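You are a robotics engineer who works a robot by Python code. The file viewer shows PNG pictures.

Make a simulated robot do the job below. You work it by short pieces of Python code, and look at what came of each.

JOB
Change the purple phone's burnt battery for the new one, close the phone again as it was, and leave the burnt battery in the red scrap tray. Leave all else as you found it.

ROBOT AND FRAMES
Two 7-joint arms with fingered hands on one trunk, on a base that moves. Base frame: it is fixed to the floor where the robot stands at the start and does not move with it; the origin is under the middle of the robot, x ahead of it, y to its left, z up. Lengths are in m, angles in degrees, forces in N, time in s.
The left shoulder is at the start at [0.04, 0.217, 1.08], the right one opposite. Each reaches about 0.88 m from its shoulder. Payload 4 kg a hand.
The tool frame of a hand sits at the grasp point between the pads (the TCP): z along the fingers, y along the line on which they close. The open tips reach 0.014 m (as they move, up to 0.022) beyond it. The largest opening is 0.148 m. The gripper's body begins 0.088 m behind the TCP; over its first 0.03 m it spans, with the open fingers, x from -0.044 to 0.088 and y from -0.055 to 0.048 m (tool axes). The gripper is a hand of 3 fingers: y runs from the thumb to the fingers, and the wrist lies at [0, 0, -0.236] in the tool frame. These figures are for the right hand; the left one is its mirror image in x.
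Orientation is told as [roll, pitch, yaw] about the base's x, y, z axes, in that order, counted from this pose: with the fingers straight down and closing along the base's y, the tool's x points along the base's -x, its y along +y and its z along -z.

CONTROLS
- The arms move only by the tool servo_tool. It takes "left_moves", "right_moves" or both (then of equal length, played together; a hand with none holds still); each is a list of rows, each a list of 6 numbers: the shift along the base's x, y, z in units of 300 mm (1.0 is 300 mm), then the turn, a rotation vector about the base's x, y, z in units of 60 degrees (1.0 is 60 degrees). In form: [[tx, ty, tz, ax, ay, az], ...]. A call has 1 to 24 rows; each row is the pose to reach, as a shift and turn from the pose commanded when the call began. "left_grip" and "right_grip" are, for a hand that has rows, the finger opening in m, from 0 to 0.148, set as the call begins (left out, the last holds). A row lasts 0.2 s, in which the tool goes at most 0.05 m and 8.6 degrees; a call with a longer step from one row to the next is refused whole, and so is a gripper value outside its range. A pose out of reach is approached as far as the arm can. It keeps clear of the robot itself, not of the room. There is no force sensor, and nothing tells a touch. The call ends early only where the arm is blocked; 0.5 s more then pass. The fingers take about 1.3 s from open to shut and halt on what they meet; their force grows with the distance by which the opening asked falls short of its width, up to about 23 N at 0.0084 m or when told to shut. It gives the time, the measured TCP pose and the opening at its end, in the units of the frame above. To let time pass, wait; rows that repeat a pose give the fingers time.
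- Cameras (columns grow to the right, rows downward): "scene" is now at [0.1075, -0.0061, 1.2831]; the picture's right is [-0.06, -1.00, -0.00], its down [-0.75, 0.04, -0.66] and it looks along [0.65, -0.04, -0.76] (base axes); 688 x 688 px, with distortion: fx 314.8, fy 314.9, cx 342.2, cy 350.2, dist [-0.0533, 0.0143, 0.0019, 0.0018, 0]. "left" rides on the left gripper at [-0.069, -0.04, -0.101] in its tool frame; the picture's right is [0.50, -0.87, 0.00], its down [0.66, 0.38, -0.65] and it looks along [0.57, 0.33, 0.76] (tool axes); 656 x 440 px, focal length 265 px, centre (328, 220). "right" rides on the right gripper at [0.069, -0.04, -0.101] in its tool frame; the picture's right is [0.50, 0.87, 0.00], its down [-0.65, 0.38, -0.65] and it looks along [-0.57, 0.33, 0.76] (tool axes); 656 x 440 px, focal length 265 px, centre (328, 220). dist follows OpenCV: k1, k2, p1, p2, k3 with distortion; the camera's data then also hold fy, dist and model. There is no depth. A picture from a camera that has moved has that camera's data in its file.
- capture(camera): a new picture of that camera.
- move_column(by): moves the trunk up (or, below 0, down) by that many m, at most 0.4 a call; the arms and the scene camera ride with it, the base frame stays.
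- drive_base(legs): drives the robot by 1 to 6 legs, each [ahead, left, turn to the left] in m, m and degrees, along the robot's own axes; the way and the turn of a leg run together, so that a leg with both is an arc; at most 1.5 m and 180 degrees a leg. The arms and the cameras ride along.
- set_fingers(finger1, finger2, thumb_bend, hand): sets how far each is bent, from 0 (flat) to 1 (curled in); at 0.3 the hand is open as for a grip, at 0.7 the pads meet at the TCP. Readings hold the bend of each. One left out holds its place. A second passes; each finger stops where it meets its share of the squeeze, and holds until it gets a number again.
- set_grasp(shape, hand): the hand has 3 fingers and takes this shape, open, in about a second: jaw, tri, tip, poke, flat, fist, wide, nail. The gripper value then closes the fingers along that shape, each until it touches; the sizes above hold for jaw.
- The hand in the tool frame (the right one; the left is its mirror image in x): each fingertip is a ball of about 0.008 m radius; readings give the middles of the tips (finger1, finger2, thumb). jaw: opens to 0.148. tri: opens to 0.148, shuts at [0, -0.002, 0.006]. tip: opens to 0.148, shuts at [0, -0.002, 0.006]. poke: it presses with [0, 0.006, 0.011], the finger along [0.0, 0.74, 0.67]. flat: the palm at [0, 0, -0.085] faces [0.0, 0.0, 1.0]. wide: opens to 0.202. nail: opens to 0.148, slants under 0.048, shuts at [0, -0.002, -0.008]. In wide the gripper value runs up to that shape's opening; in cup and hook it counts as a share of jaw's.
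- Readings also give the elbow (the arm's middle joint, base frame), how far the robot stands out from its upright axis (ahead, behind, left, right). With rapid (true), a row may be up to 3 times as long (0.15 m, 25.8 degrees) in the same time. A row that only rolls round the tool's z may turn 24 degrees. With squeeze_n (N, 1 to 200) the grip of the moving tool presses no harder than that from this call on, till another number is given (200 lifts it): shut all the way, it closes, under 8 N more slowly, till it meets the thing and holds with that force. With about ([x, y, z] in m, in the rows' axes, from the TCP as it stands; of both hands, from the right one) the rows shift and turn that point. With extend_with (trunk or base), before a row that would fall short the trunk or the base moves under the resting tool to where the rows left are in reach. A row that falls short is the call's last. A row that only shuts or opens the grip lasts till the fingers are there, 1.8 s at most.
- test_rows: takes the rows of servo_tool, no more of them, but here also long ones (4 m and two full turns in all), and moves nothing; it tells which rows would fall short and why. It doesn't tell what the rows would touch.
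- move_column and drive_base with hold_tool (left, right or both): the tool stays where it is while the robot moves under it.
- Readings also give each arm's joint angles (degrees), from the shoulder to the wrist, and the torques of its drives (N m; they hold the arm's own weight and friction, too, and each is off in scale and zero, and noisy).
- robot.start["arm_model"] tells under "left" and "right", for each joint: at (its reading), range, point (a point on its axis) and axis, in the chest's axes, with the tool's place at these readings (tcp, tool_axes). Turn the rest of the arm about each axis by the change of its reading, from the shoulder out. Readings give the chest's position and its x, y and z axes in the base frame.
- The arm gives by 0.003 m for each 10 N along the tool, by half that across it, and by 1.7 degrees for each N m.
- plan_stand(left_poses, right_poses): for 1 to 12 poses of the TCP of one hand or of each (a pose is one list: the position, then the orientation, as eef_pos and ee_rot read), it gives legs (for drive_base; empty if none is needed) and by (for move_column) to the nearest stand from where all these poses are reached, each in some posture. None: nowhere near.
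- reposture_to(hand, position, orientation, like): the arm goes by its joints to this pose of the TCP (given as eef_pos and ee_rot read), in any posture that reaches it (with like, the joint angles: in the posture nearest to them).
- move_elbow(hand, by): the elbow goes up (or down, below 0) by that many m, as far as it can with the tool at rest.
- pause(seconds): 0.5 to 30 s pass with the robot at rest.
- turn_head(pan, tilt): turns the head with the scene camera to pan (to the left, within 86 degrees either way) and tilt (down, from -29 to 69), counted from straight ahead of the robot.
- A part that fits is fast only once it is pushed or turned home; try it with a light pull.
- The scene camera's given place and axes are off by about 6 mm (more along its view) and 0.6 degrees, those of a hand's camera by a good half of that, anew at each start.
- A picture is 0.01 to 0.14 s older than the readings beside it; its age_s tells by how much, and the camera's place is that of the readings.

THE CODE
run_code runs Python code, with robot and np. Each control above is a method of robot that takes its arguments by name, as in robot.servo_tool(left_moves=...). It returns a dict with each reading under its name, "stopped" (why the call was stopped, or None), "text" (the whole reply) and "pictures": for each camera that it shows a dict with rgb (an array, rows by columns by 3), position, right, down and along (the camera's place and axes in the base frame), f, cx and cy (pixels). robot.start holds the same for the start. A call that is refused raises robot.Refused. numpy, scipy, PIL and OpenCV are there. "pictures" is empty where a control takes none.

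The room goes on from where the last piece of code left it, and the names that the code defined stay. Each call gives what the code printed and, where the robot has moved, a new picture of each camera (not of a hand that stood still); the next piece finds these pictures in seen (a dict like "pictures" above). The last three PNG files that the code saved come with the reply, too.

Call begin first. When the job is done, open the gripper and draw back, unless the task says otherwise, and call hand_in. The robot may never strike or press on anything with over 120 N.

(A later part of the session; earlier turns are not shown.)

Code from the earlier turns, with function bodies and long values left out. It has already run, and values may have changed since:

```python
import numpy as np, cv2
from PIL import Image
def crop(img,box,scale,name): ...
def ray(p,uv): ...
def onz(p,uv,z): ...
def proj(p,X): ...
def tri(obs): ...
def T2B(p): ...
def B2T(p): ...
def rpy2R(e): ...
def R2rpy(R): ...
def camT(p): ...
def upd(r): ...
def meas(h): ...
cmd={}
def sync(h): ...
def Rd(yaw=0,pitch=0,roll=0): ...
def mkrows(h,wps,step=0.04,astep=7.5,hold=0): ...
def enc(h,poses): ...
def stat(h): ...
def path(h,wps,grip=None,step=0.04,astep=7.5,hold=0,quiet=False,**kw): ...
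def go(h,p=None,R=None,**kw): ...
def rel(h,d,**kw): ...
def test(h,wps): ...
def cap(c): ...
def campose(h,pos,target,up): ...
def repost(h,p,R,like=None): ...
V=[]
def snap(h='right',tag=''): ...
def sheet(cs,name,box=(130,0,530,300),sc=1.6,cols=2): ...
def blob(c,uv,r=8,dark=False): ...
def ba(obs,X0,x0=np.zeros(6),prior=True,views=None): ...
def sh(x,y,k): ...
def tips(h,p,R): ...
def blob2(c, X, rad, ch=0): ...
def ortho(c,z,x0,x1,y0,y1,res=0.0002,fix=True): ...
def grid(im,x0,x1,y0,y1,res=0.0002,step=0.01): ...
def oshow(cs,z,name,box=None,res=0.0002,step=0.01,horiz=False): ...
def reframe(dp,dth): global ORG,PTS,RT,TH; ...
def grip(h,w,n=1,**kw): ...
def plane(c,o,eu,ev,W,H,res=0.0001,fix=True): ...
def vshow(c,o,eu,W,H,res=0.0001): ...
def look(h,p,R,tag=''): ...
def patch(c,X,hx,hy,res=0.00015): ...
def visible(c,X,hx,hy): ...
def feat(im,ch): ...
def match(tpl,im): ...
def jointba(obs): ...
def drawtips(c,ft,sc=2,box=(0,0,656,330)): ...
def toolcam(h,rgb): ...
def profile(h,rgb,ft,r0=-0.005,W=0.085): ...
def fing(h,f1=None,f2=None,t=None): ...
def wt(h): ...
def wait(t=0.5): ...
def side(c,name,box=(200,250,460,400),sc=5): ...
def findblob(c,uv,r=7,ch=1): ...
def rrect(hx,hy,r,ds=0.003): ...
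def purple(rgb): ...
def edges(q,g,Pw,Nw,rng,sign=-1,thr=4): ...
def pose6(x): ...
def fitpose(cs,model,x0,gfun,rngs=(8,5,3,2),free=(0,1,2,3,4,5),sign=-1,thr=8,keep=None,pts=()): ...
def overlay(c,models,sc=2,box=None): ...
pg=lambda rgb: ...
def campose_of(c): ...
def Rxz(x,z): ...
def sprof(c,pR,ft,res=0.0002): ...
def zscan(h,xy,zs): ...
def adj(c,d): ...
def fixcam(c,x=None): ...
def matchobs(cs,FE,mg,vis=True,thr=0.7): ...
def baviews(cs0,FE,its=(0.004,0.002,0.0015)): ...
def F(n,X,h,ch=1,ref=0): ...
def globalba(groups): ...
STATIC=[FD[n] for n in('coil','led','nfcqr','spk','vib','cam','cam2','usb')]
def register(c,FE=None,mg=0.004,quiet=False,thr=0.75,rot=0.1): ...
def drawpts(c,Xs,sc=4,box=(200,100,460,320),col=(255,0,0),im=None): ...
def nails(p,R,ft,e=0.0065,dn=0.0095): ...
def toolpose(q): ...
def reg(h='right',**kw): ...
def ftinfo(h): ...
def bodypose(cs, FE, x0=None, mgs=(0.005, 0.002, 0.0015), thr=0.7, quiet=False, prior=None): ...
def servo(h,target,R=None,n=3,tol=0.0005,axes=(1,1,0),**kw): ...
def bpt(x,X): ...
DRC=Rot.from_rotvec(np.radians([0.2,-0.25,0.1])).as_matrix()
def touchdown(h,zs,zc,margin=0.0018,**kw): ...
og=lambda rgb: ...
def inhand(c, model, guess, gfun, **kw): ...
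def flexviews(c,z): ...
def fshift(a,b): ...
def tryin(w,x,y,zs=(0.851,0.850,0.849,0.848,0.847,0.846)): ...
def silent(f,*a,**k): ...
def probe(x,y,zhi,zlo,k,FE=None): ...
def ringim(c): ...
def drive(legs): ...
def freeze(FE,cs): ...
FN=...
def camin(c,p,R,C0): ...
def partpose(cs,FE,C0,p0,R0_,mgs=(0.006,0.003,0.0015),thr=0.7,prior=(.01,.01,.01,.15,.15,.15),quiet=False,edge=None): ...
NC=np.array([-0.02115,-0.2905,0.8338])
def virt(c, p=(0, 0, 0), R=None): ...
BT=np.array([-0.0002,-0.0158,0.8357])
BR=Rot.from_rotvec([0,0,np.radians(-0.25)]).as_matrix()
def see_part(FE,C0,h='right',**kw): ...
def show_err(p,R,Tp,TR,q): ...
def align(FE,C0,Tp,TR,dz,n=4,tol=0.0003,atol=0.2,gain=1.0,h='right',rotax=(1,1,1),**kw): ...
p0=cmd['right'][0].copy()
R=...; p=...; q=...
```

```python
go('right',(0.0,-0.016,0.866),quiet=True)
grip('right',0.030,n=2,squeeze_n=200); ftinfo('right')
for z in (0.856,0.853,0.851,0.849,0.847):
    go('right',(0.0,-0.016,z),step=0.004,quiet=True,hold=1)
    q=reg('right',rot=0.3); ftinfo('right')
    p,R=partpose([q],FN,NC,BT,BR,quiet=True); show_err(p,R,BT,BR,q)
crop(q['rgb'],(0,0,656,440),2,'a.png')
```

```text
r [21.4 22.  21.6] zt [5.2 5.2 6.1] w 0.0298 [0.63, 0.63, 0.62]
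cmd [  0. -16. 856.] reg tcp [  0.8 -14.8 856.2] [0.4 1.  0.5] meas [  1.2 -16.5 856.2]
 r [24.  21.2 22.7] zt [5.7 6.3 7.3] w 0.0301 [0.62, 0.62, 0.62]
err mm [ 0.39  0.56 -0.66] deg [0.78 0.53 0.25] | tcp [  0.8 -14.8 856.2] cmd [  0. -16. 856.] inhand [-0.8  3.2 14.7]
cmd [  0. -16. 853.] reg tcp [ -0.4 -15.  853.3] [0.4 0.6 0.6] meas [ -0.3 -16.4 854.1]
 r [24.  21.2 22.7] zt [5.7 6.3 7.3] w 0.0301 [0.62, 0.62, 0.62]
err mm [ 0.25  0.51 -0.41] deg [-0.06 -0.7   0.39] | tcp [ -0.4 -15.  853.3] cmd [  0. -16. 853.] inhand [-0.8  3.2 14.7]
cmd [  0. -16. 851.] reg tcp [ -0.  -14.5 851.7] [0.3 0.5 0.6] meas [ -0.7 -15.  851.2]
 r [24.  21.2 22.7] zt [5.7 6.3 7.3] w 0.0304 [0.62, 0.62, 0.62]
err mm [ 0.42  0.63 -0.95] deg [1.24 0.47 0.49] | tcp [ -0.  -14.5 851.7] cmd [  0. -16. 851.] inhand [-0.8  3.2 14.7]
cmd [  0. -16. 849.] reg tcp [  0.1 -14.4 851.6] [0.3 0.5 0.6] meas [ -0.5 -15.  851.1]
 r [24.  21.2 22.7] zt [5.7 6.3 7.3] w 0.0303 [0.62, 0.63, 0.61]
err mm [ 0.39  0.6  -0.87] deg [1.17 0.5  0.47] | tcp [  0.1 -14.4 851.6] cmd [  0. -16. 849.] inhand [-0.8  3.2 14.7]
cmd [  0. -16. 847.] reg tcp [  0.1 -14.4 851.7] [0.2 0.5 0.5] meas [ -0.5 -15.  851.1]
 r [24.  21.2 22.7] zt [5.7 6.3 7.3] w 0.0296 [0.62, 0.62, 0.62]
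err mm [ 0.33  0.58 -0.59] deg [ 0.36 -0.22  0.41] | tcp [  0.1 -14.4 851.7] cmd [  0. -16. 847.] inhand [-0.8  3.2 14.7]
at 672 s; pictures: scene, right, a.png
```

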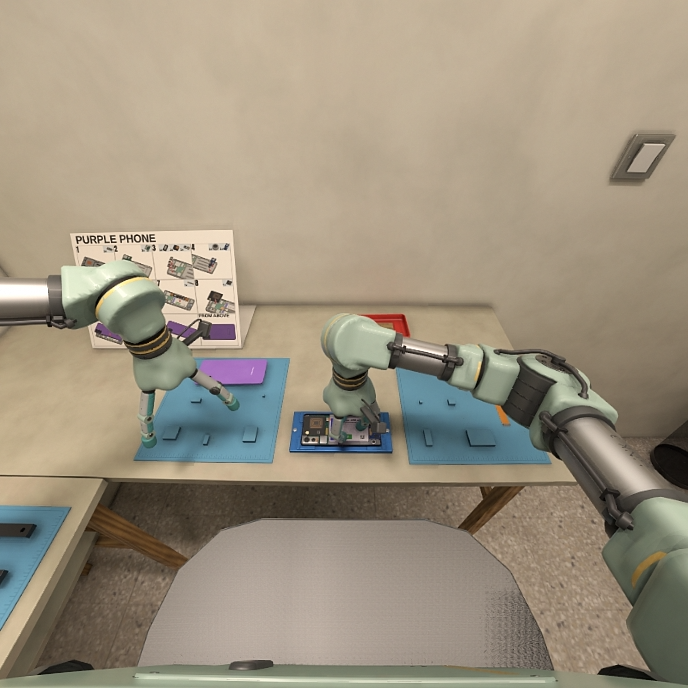

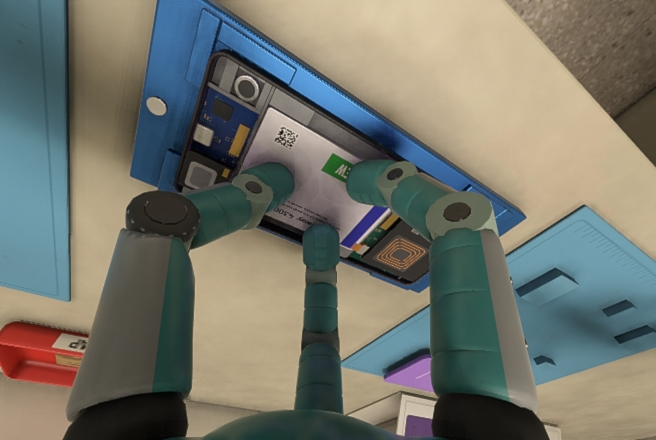

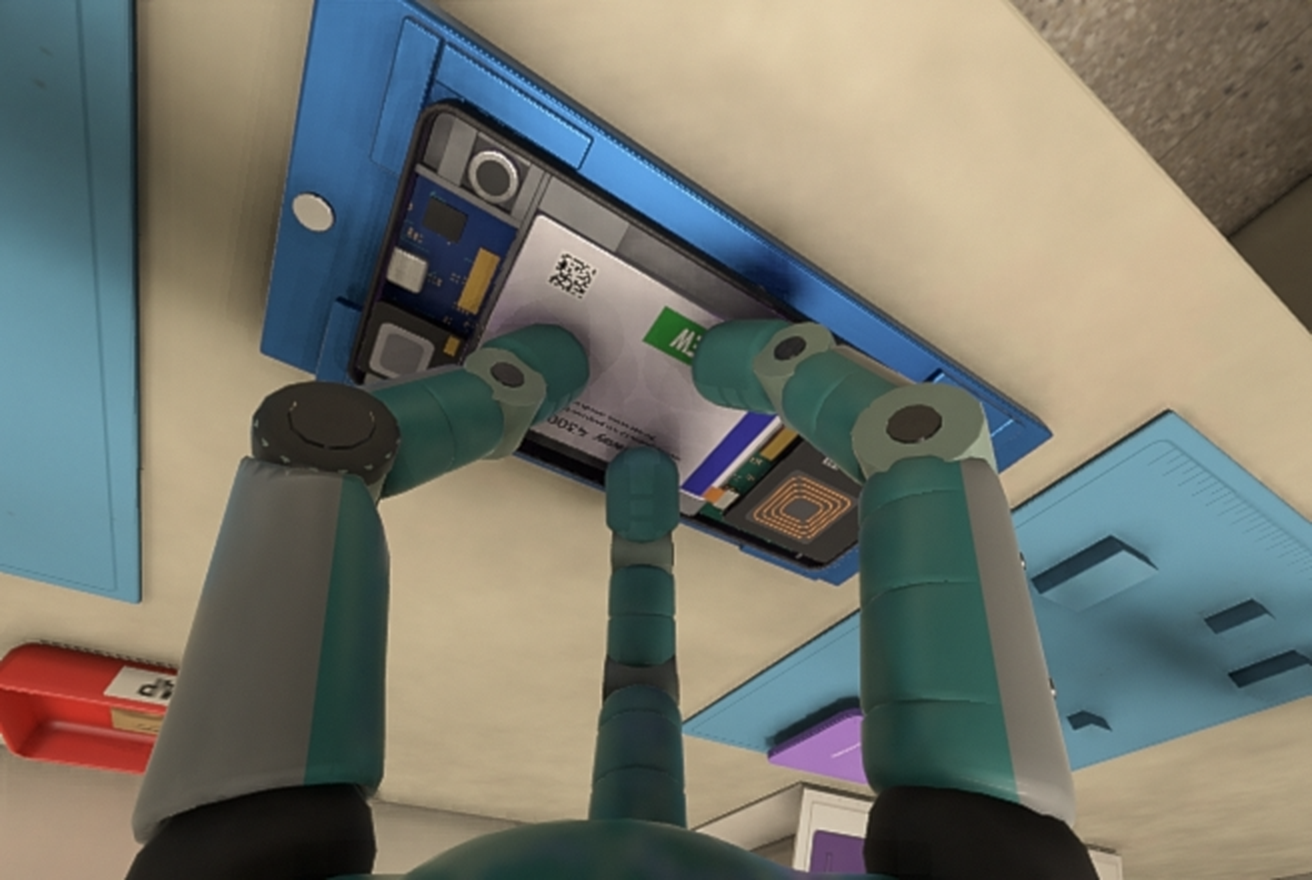

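```python
go('right',(0.0,-0.016,0.8452),step=0.004,quiet=True,hold=2); q=reg('right',rot=0.3)
go('right',(0.0,-0.016,0.864),step=0.006,quiet=True)
grip('right',0.002,n=2); ftinfo('right')
go('right',(0.018,0.018,0.862),quiet=True,hold=1)
for z in (0.854,0.851,0.849,0.847):
    go('right',(0.018,0.018,z),step=0.004,quiet=True,hold=1)
    q=reg('right',rot=0.3)
crop(q['rgb'],(0,0,656,440),2,'a.png')
go('right',(0.018,0.018,0.87),step=0.006,quiet=True)
print([(i,v.get('tag'),v.get('hand'),np.round(v['tp'],3).tolist(),np.round(R2rpy(v['tR'])).tolist()) for i,v in enumerate(V) if v.get('tag')])
```

```text
cmd [  0.  -16.  845.2] reg tcp [  0.2 -14.4 851.6] [0.1 0.6 0.5] meas [ -0.4 -14.9 850.9]
 r [5.4 5.1 7.8] zt [6.4 5.6 5.2] w 0.0 [0.71, 0.71, 0.7]
cmd [ 18.  18. 854.] reg tcp [ 17.8  19.4 854.3] [0.8 1.  0.7] meas [ 17.2  18.9 854.7]
cmd [ 18.  18. 851.] reg tcp [ 17.9  19.2 852.4] [0.8 1.  0.7] meas [ 17.7  17.4 852.9]
cmd [ 18.  18. 849.] reg tcp [ 17.9  19.2 852.3] [0.9 1.  0.7] meas [ 17.7  17.5 852.7]
cmd [ 18.  18. 847.] reg tcp [ 17.9  19.5 852. ] [0.9 1.  0.7] meas [ 17.7  17.8 852.5]
[(0, 'y0 high', 'right', [-0.027, -0.058, 0.964], [0.0, 0.0, -1.0]), (2, '45', 'right', [0.001, -0.007, 0.903], [-0.0, 0.0, 44.0]), (3, '90', 'right', [-0.001, -0.01, 0.903], [0.0, 0.0, 89.0]), (4, '135', 'right', [0.0, -0.009, 0.903], [0.0, 0.0, 134.0]), (5, '180', 'right', [0.0, -0.009, 0.903], [0.0, -0.0, 179.0]), (10, 'rm', 'right', [0.039, -0.262, 0.958], [-0.0, -0.0, 90.0]), (11, 'rm', 'right', [-0.01, -0.29, 0.9], [0.0, 0.0, 150.0]), (12, 'rm', 'right', [-0.01, -0.291, 0.9], [-0.0, 0.0, 70.0]), (13, 'rm', 'right', [-0.01, -0.29, 0.9], [-0.0, 0.0, -20.0]), (14, 'rm', 'right', [0.048, -0.271, 0.96], [-0.0, 0.0, -20.0]), (15, 'lm', 'left', [0.127, 0.256, 0.928], [0.0, -0.0, 0.0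]), (16, 'lm', 'left', [0.129, 0.26, 0.92], [0.0, -0.0, 90.0]), (17, 'lm', 'left', [0.031, 0.238, 0.931], [-0.0, 0.0, 170.0]), (18, 'ph', 'left', [0.001, 0.018, 0.911], [-0.0, 0.0, 170.0]), (19, 'ph', 'left', [-0.0, 0.009, 0.901], [0.0, -0.0, 110.0]), (20, 'ph', 'left', [0.0, -0.002, 0.901], [0.0, 0.0, 50.0]), (21, 'ph', 'left', [0.001, -0.0, 0.901], [-0.0, 0.0, -10.0]), (22, 'ph', 'left', [-0.001, -0.0, 0.9], [0.0, 0.0, -70.0]), (26, 'cover on rest', 'left', [0.148, 0.267, 0.894], [4.0, 0.0, 89.0]), (27, 'open', 'right', [0.004, 0.001, 0.884], [0.0, -0.0, 150.0]), (28, 'open', 'right', [0.001, 0.009, 0.885], [0.0, 0.0, 90.0]), (29, 'open', 'right', [0.002, 0.014, 0.885], [-0.0, 0.0, 30.0]), (30, 'open', 'right', [0.0, -0.001, 0.886], [-0.0, 0.0, -20.0]), (31, 'open side', 'right', [0.002, -0.064, 0.888], [30.0, -41.0, 47.0]), (32, 'open side', 'right', [-0.02, -0.017, 0.893], [30.0, -41.0, 1.0]), (33, 'frest', 'right', [0.061, -0.378, 0.88], [0.0, 0.0, 150.0]), (34, 'frest', 'right', [0.062, -0.378, 0.88], [0.0, 0.0, 60.0]), (35, 'frest', 'right', [0.062, -0.377, 0.88], [0.0, 0.0, -20.0]), (56, 'lean', 'right', [-0.001, -0.002, 0.885], [0.0, 0.0, 150.0]), (58, 'lean', 'right', [0.0, 0.001, 0.885], [-0.0, 0.0, -20.0]), (224, 'newbat', 'right', [-0.023, -0.286, 0.872], [0.0, -0.0, 150.0]), (225, 'newbat', 'right', [-0.021, -0.288, 0.875], [0.0, 0.0, 90.0]), (226, 'newbat', 'right', [-0.022, -0.287, 0.875], [0.0, 0.0, 30.0]), (227, 'newbat', 'right', [-0.022, -0.286, 0.876], [0.0, 0.0, -25.0])]
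at 680 s; pictures: scene, right, a.png
```

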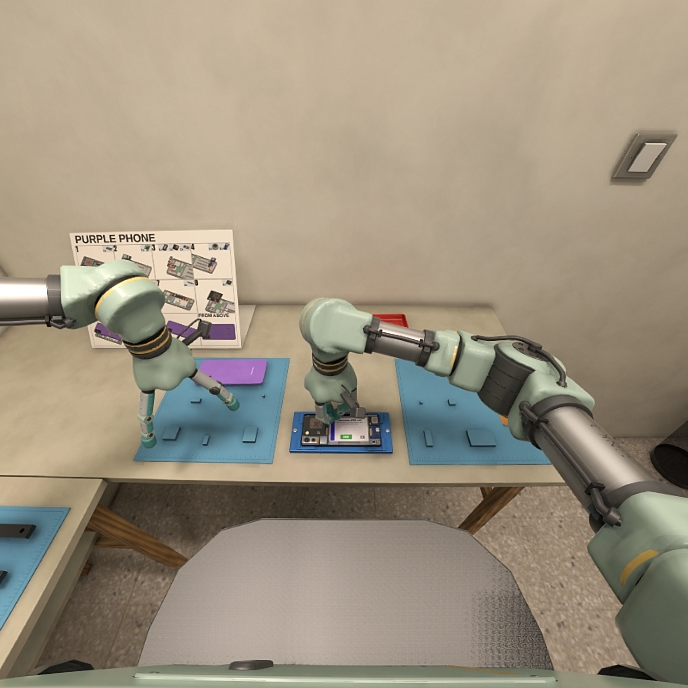

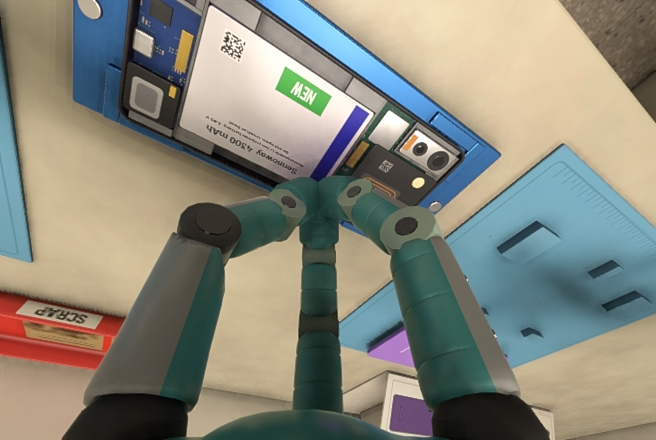

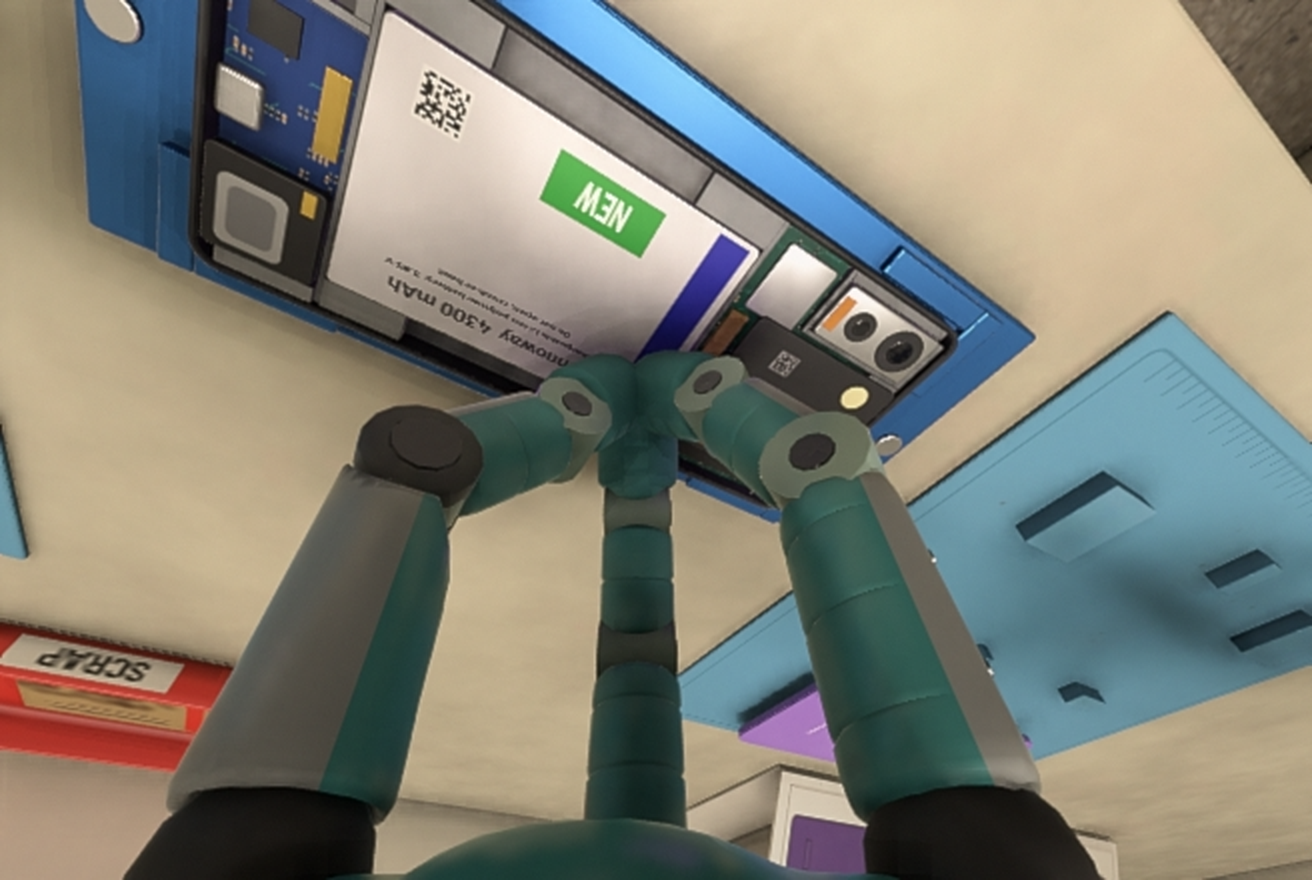

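```python
go('right',(0.005,0.005,0.89),quiet=True); grip('right',0.148,n=2)
nb=[]
for yaw,p in ((-20,(0,0,0.886)),(30,(0.002,0.014,0.885)),(90,(0.001,0.009,0.885)),(150,(0.004,0.001,0.885))):
    c=look('right',p,Rd(yaw),'newin'); nb.append(register(c,quiet=True,rot=0.3))
p,R=partpose(nb,FN,NC,BT,BR)
print(np.round((p-BT)*1e3,2))
old=[register(V[i],quiet=True,rot=0.3) for i in (30,29,28,27)]
box=(0.005,0.04,0.01,0.045)
ims=[np.hstack([ortho(c,0.8357,*box,0.0001) for c in cs]) for cs in (old,nb)]
Image.fromarray(np.vstack(ims)).save('a.png')
oshow([old[2],nb[2]],0.8357,'b.png',box=(-0.045,0.045,-0.09,0.09),res=0.00015)
```

```text
right t=683.7 pos [0.0001 0.0009 0.8848] rpy [ -0.1   0.1 -20.2] err mm [ 0.1  0.9 -1.2] deg [-0.1  0.1 -0.1] w 0.1475 stopped None
right t=686.6 pos [0.0014 0.0142 0.8842] rpy [ 0.1  0.3 29.8] err mm [-0.6  0.2 -0.8] deg [-0.1  0.3 -0.2] w 0.1475 stopped None
right t=689.2 pos [0.0016 0.0103 0.884 ] rpy [ 0.4  0.3 90.2] err mm [ 0.6  1.3 -1. ] deg [-0.3  0.4  0.2] w 0.1475 stopped None
right t=691.9 pos [0.0033 0.0014 0.8847] rpy [  0.    0.2 149.8] err mm [-0.7  0.4 -0.3] deg [-0.1 -0.2 -0.1] w 0.1475 stopped None
part mm [ -0.17 -15.65 835.7 ] deg [-0.3  -0.09 -0.32] ['new', 'new', 'new', 'new', 'qr', 'qr', 'qr', 'qr', 'txt', 'txt', 'txt', 'txt', 'txt2', 'txt2', 'txt2', 'txt2', 'stripeN', 'stripeN', 'stripeN', 'stripeN', 'stripeF', 'stripeF', 'stripeF', 'stripeF', 'newR', 'newR', 'newR', 'newR'] med 1.05
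[0.03 0.15 0.  ]
at 692 s; pictures: scene, right, a.png, b.png
```

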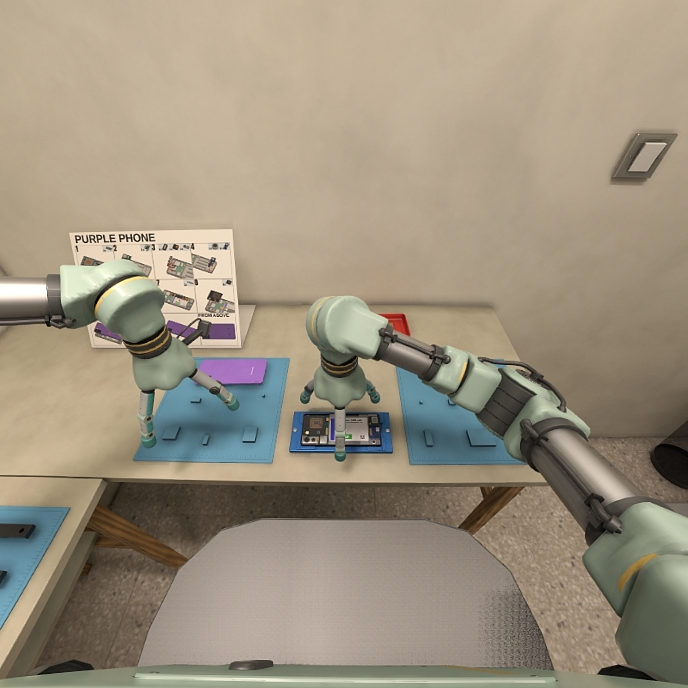

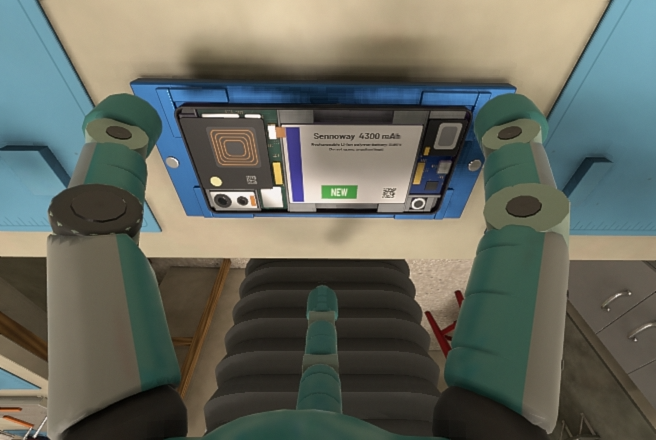

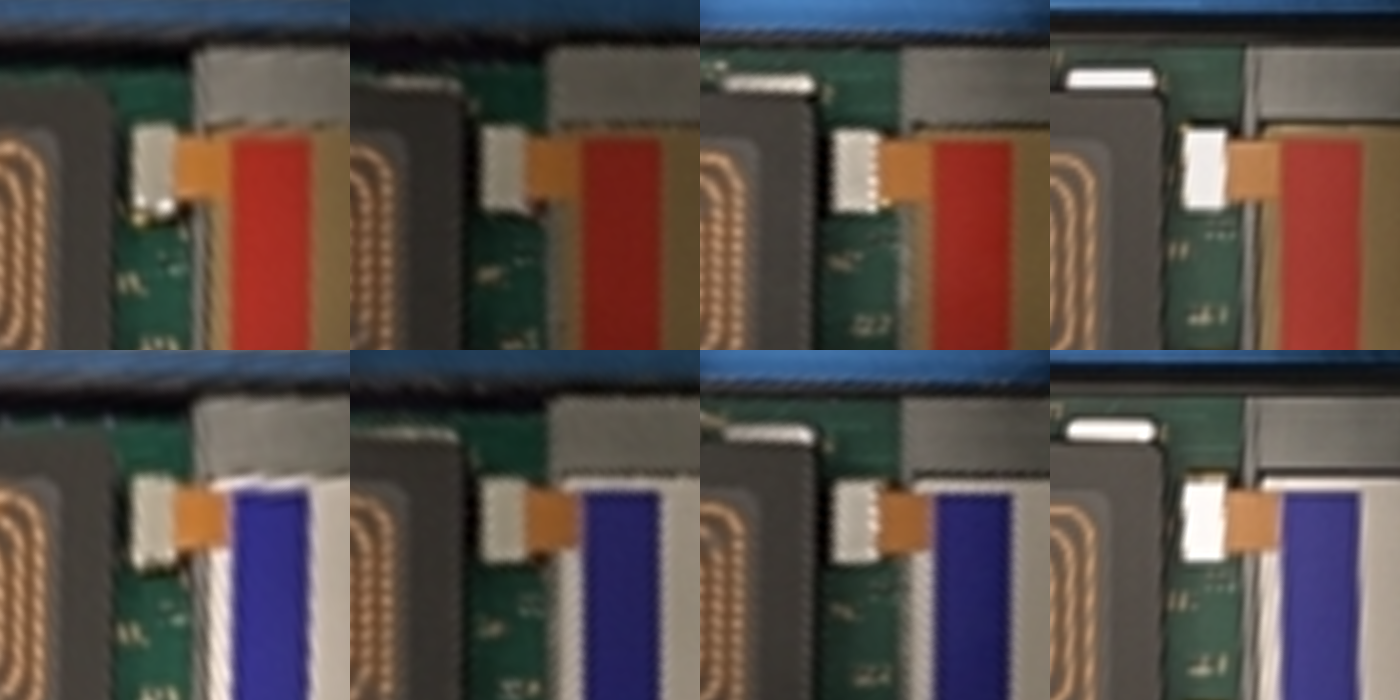

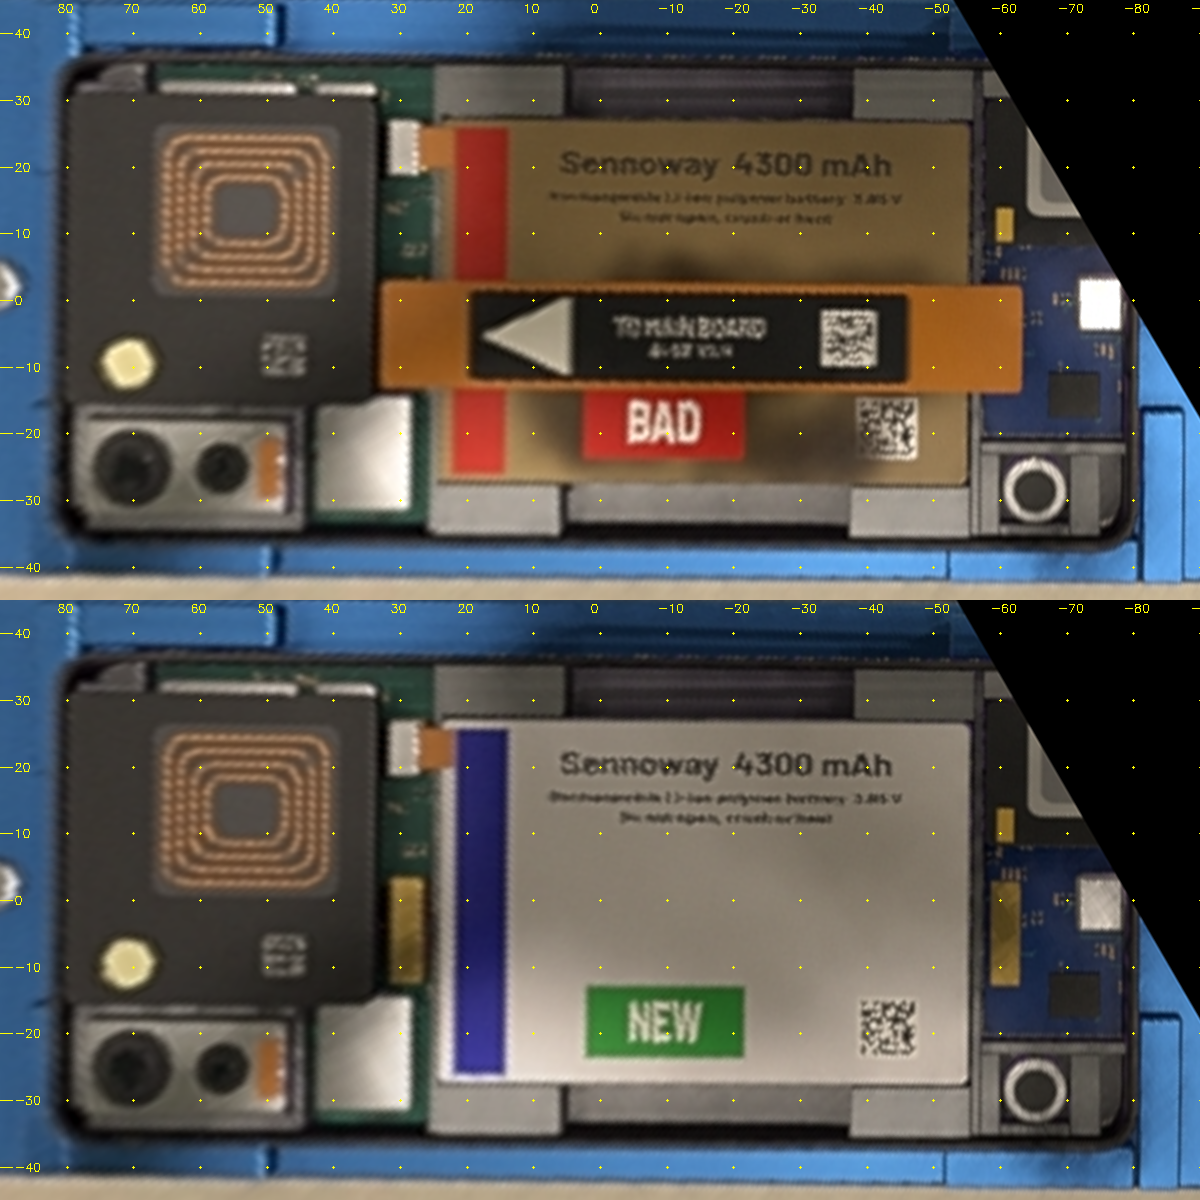

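```python
R0r=DRC@Rd(0)
print(np.round(R2rpy(R0r),2))
go('right',(0,-0.0198,0.885),R0r,quiet=True)
grip('right',0.0572,n=2)
go('right',(0,-0.0205,0.858),quiet=True,hold=1)
q=servo('right',(-0.0004,-0.0188,0),rot=0.3,tol=0.0004)
p=cmd['right'][0].copy()
for z in (0.854,0.852,0.8505,0.8495):
    go('right',(p[0],p[1],z),step=0.003,quiet=True,hold=1); q=reg('right',rot=0.3)
crop(q['rgb'],(0,0,656,440),2,'a.png')
```

```text
[ 0.2  -0.25  0.1 ]
cmd [  0.  -20.5 858. ] reg tcp [  0.5 -17.5 858.5] [-0.  -0.  -0.3] meas [  0.8 -17.9 858.5]
cmd [ -0.9 -21.8 858. ] reg tcp [ -0.5 -19.8 858.2] [ 0.  -0.1 -0.3] meas [ -1.3 -20.8 858.6]
cmd [ -0.7 -20.7 858. ] reg tcp [ -0.6 -19.8 858.1] [ 0.  -0.  -0.3] meas [ -1.4 -20.7 858.5]
cmd [ -0.5 -19.7 854. ] reg tcp [ -1.4 -18.9 854.3] [ 0.1 -0.1 -0.2] meas [ -0.9 -19.4 853.9]
cmd [ -0.5 -19.7 852. ] reg tcp [ -0.4 -19.3 851.8] [ 0.  -0.  -0.3] meas [ -0.1 -20.5 851.4]
cmd [ -0.5 -19.7 850.5] reg tcp [ -0.7 -18.9 851.1] [ 0.1 -0.  -0.2] meas [ -0.  -19.9 850.6]
cmd [ -0.5 -19.7 849.5] reg tcp [ -0.8 -19.1 850.8] [ 0.1  0.1 -0.3] meas [ -0.  -20.2 850.3]
at 703 s; pictures: scene, right, a.png
```

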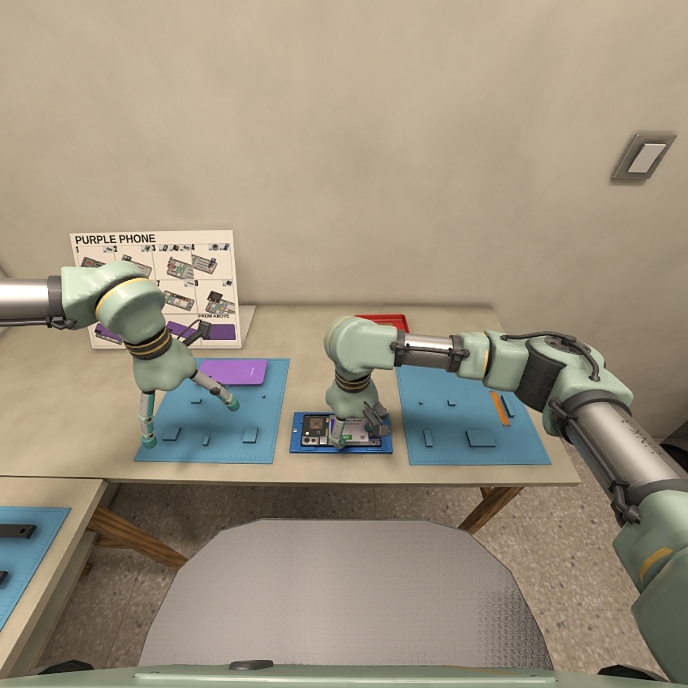

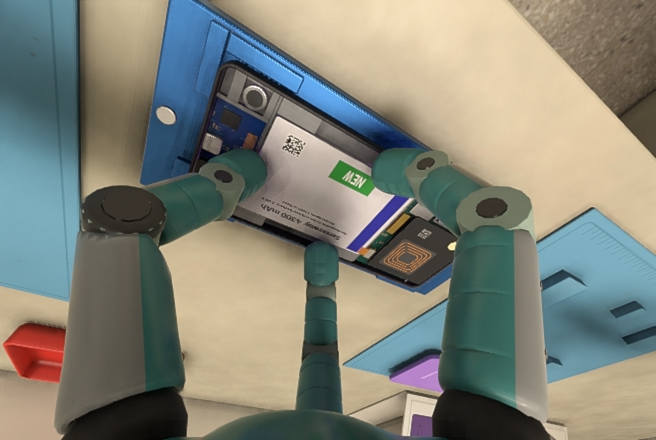

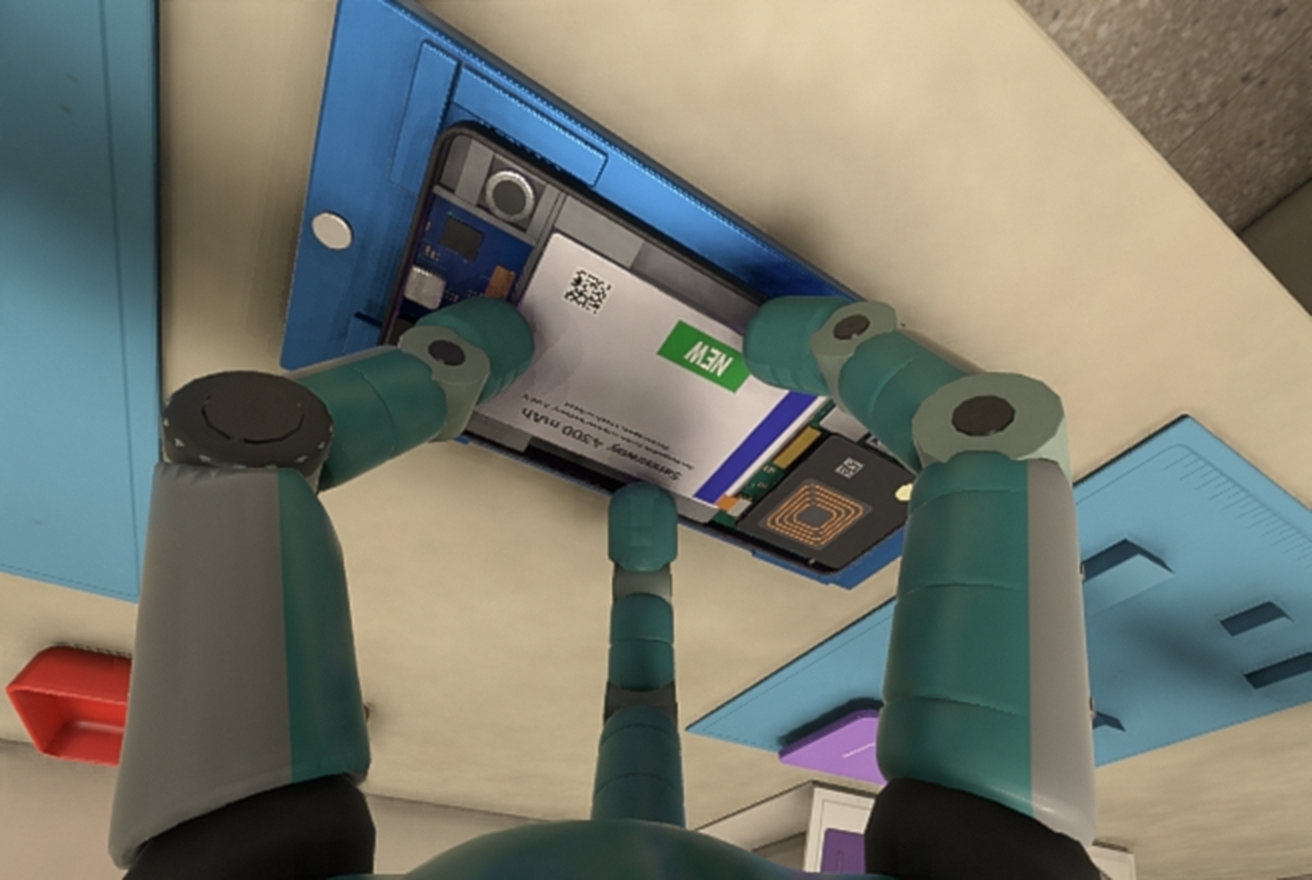

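```python
grip('right',0.0,n=3,squeeze_n=6); ftinfo('right')
q0=reg('right',rot=0.3); pp,R=partpose([q0],FN,NC,BT,BR,quiet=True); show_err(pp,R,BT,BR,q0)
p=cmd['right'][0].copy(); qs=[q0]
for z in (0.8512,0.8522,0.8532):
    go('right',(p[0],p[1],z),step=0.002,quiet=True,hold=1); q=reg('right',rot=0.3); qs.append(q); ftinfo('right')
    pp,R=partpose([q],FN,NC,BT,BR,quiet=True); show_err(pp,R,BT,BR,q)
a=qs[0]['rgb'].astype(float).mean(2); b=qs[-1]['rgb'].astype(float).mean(2)
Image.fromarray(np.stack([a,b,b],2).astype(np.uint8)).crop((120,0,500,320)).resize((1330,1120),Image.LANCZOS).save('a.png')
```

```text
r [34.6 34.8 34.4] zt [6.4 6.8 6.1] w 0.0526 [0.56, 0.55, 0.56]
cmd [ -0.5 -19.7 849.5] reg tcp [ -0.5 -19.4 850.7] [-0.1 -0.1 -0.2] meas [ -0.2 -20.3 850.1]
err mm [ 0.39  0.42 -0.47] deg [-0.23 -0.4  -0.17] | tcp [ -0.5 -19.4 850.7] cmd [ -0.5 -19.7 849.5] inhand [-0.8  3.2 14.7]
cmd [ -0.5 -19.7 851.2] reg tcp [ -0.6 -19.5 850.6] [-0.  -0.1 -0.1] meas [ -0.4 -20.4 850.2]
 r [34.6 34.8 34.4] zt [6.4 6.8 6.1] w 0.0526 [0.56, 0.55, 0.56]
err mm [ 0.45  0.44 -0.55] deg [-0.14 -0.44 -0.15] | tcp [ -0.6 -19.5 850.6] cmd [ -0.5 -19.7 851.2] inhand [-0.8  3.2 14.7]
cmd [ -0.5 -19.7 852.2] reg tcp [ -0.6 -19.7 851. ] [ 0.1 -0.  -0.1] meas [ -0.9 -21.4 850.3]
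 r [33.  34.8 33.2] zt [5.5 6.8 5.8] w 0.0521 [0.56, 0.55, 0.56]
err mm [ 0.42  0.46 -0.46] deg [-0.29 -0.73 -0.2 ] | tcp [ -0.6 -19.7 851. ] cmd [ -0.5 -19.7 852.2] inhand [-0.8  3.2 14.7]
cmd [ -0.5 -19.7 853.2] reg tcp [ -1.  -20.1 851.5] [ 0.2  0.1 -0.2] meas [ -0.8 -20.6 851.6]
 r [33.1 34.8 33.2] zt [6.6 6.8 5.8] w 0.0524 [0.56, 0.55, 0.56]
err mm [ 0.3   0.43 -0.23] deg [-0.4  -0.8  -0.27] | tcp [ -1.  -20.1 851.5] cmd [ -0.5 -19.7 853.2] inhand [-0.8  3.2 14.7]
at 707 s; pictures: scene, right, a.png
```

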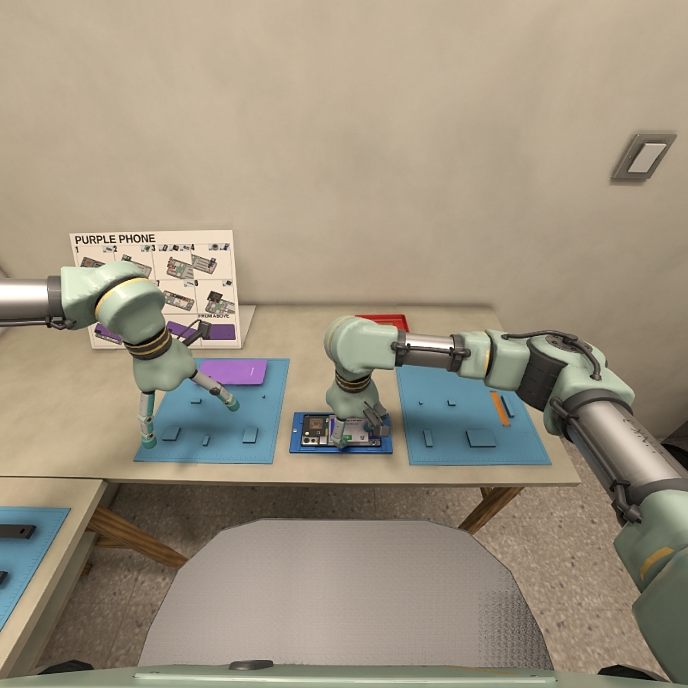

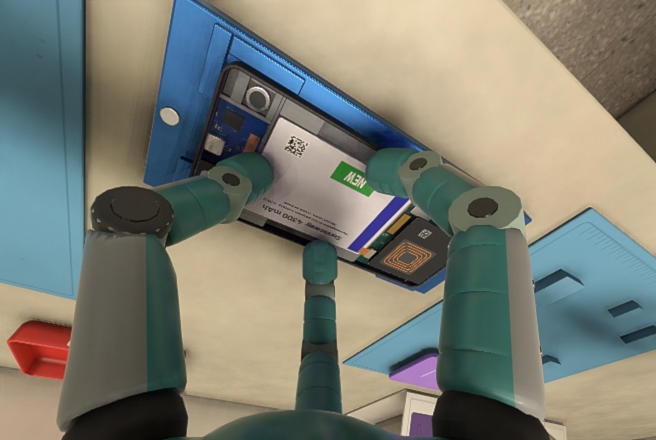

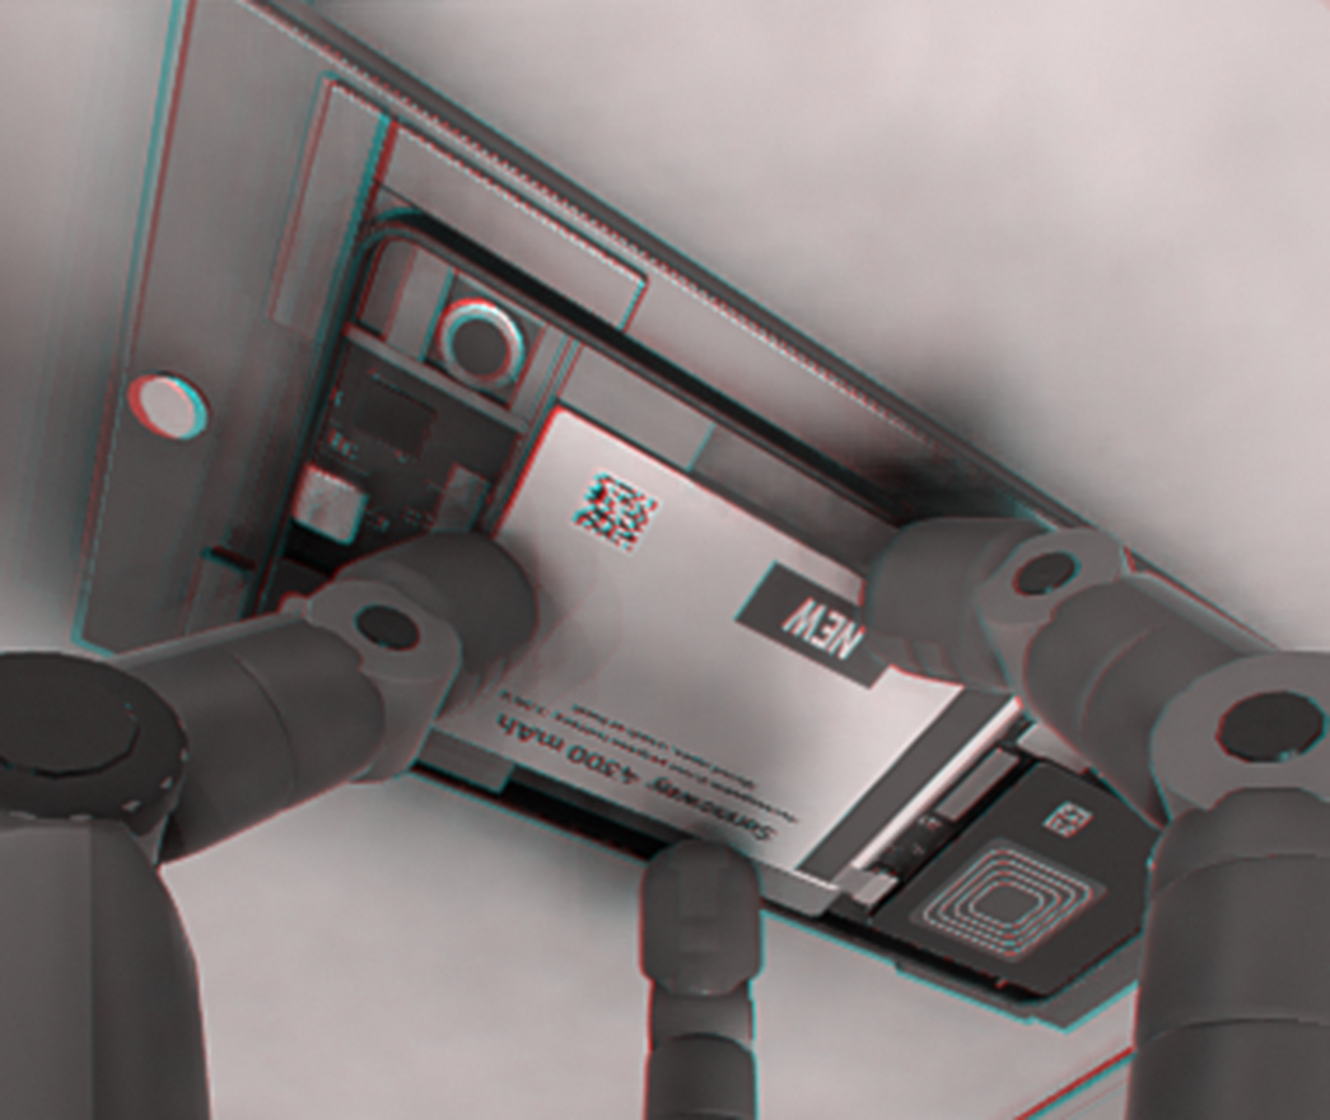

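```python
print([ (f['n'],np.round(f['X']*1e3,1).tolist()) for f in STATIC])
go('right',(p[0],p[1],0.8543),step=0.002,quiet=True,hold=1); q=reg('right',rot=0.3); qs.append(q); ftinfo('right')
pp,R=partpose([q],FN,NC,BT,BR,quiet=True); show_err(pp,R,BT,BR,q)
a=qs[0]['rgb'].astype(float).mean(2); b=qs[-1]['rgb'].astype(float).mean(2)
Image.fromarray(np.stack([a,b,b],2).astype(np.uint8)).crop((120,0,500,320)).resize((1330,1120),Image.LANCZOS).save('a.png')
```

```text
[('coil', [12.8, 51.6, 836.6]), ('led', [-10.0, 68.9, 836.7]), ('nfcqr', [-8.4, 45.9, 836.6]), ('spk', [20.1, -69.8, 836.5]), ('vib', [-27.8, -64.2, 834.2]), ('cam', [-24.9, 55.1, 835.8]), ('cam2', [-25.0, 68.0, 836.1]), ('usb', [-0.1, -73.5, 834.7])]
cmd [ -0.5 -19.7 854.3] reg tcp [ -1.  -20.2 851.6] [ 0.3  0.2 -0.2] meas [ -1.3 -21.1 853.7]
 r [33.1 34.8 33.2] zt [6.6 6.8 5.8] w 0.0524 [0.56, 0.55, 0.56]
err mm [ 0.29  0.44 -0.17] deg [-0.47 -0.78 -0.29] | tcp [ -1.  -20.2 851.6] cmd [ -0.5 -19.7 854.3] inhand [-0.8  3.2 14.7]
at 708 s; pictures: scene, a.png
```

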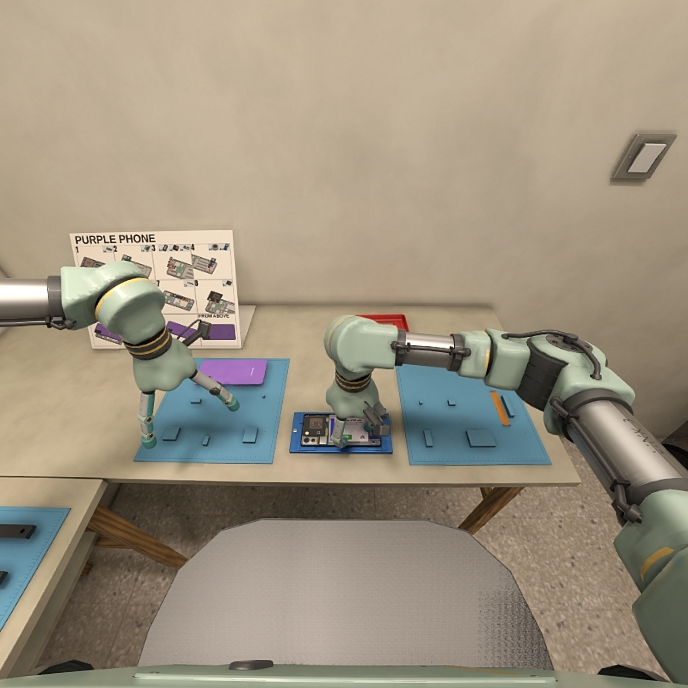

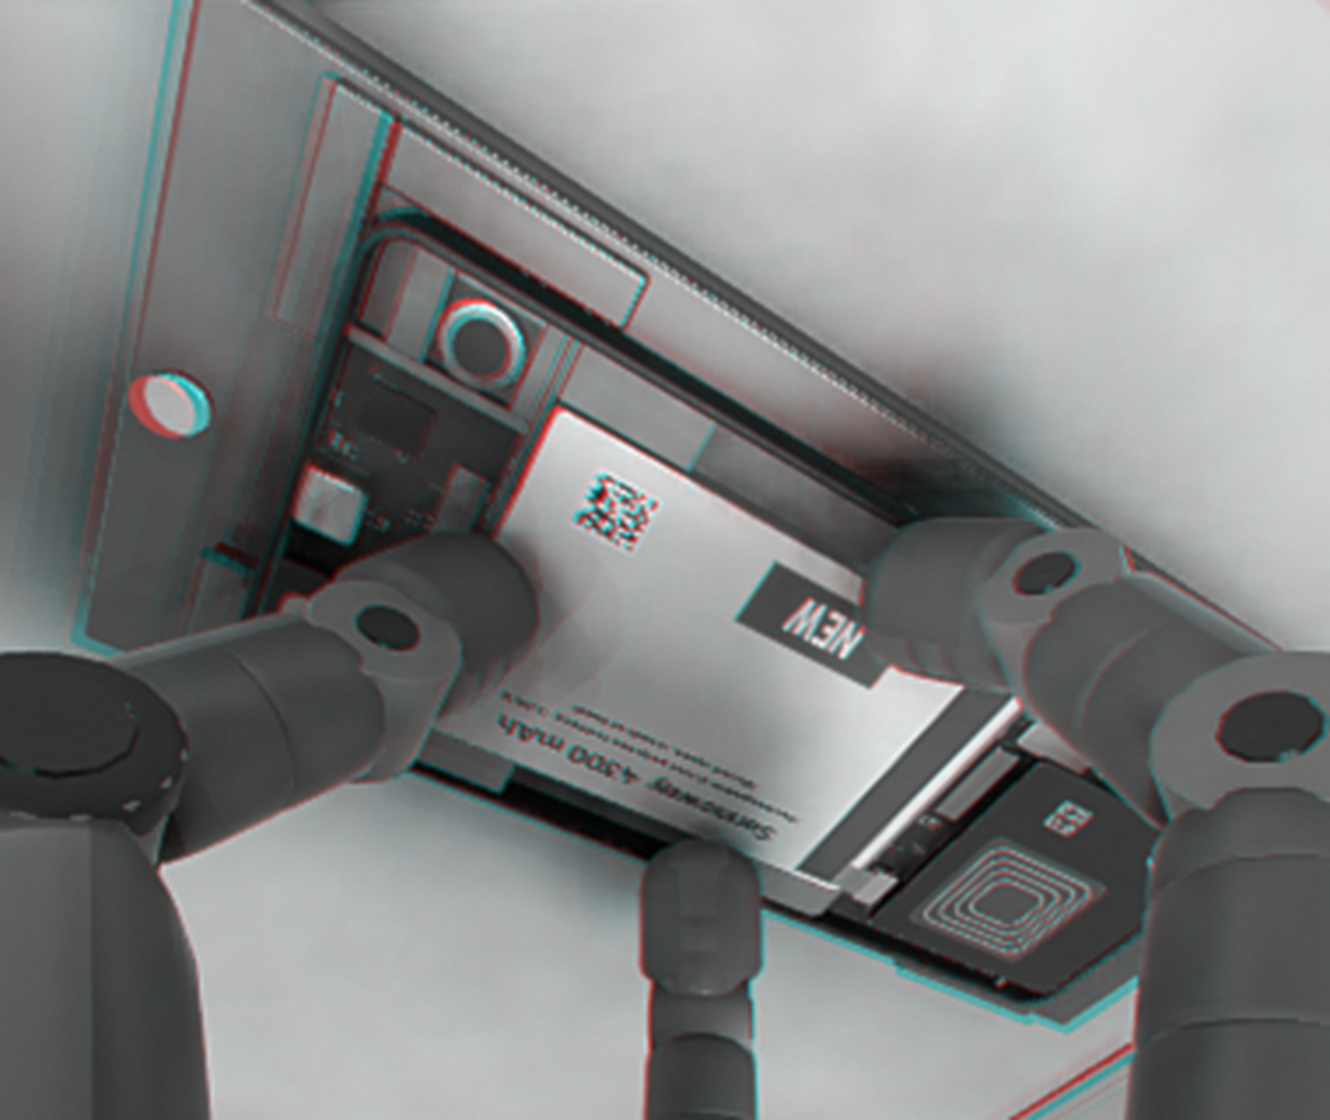

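```python
go('right',(p[0],p[1],0.8497),step=0.0015,quiet=True,hold=1); q=reg('right',rot=0.3)
grip('right',0.0572,n=3); ftinfo('right')
go('right',(p[0],p[1],0.856),step=0.002,quiet=True); go('right',(0,-0.016,0.866),step=0.006,quiet=True)
grip('right',0.030,n=2,squeeze_n=200)
go('right',(0,-0.016,0.854),step=0.006,quiet=True); go('right',(0,-0.016,0.8462),step=0.003,quiet=True,hold=2); q=reg('right',rot=0.3)
go('right',(0,-0.016,0.885),step=0.01,quiet=True); grip('right',0.148,n=2)
nb=[]
for yaw,p in ((30,(0.002,0.014,0.885)),(90,(0.001,0.009,0.885)),(150,(0.004,0.001,0.885))):
    c=look('right',p,Rd(yaw),'newin'); nb.append(register(c,quiet=True,rot=0.3))
p,R=partpose(nb,FN,NC,BT,BR)
print(np.round((p-BT)*1e3,2))
oshow([old[3],nb[2]],0.833,'b.png',box=(-0.05,0.05,-0.105,0.105),res=0.00017)
```

```text
cmd [ -0.5 -19.7 849.7] reg tcp [ -1.1 -20.1 851.2] [-0.  -0.1 -0.1] meas [ -1.8 -21.1 850.7]
 r [34.8 36.6 36.7] zt [4.9 5.8 5.8] w 0.0566 [0.55, 0.55, 0.55]
cmd [  0.  -16.  846.2] reg tcp [ -0.4 -15.3 851.5] [ 0.  -0.4 -0.1] meas [ -0.7 -17.  851.9]
right t=721.4 pos [0.0034 0.0144 0.883 ] rpy [ 0.2  0.4 29.8] err mm [ 1.4  0.4 -2. ] deg [-0.   0.4 -0.2] w 0.1474 stopped None
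right t=723.9 pos [0.0015 0.0069 0.8853] rpy [ 0.  0. 90.] err mm [ 0.5 -2.1  0.3] deg [ 0.  -0.  -0.1] w 0.1474 stopped None
right t=726.5 pos [0.0033 0.0003 0.8847] rpy [  0.3   0.1 150. ] err mm [-0.7 -0.7 -0.3] deg [-0.3  0.1  0. ] w 0.1474 stopped None
part mm [ -0.24 -15.57 835.62] deg [-0.43 -0.38 -0.38] ['new', 'new', 'new', 'qr', 'qr', 'qr', 'txt', 'txt', 'txt', 'txt2', 'txt2', 'txt2', 'stripeN', 'stripeN', 'stripeN', 'stripeF', 'stripeF', 'stripeF', 'newR', 'newR', 'newR'] med 0.65
[-0.04  0.23 -0.08]
at 727 s; pictures: scene, right, b.png
```

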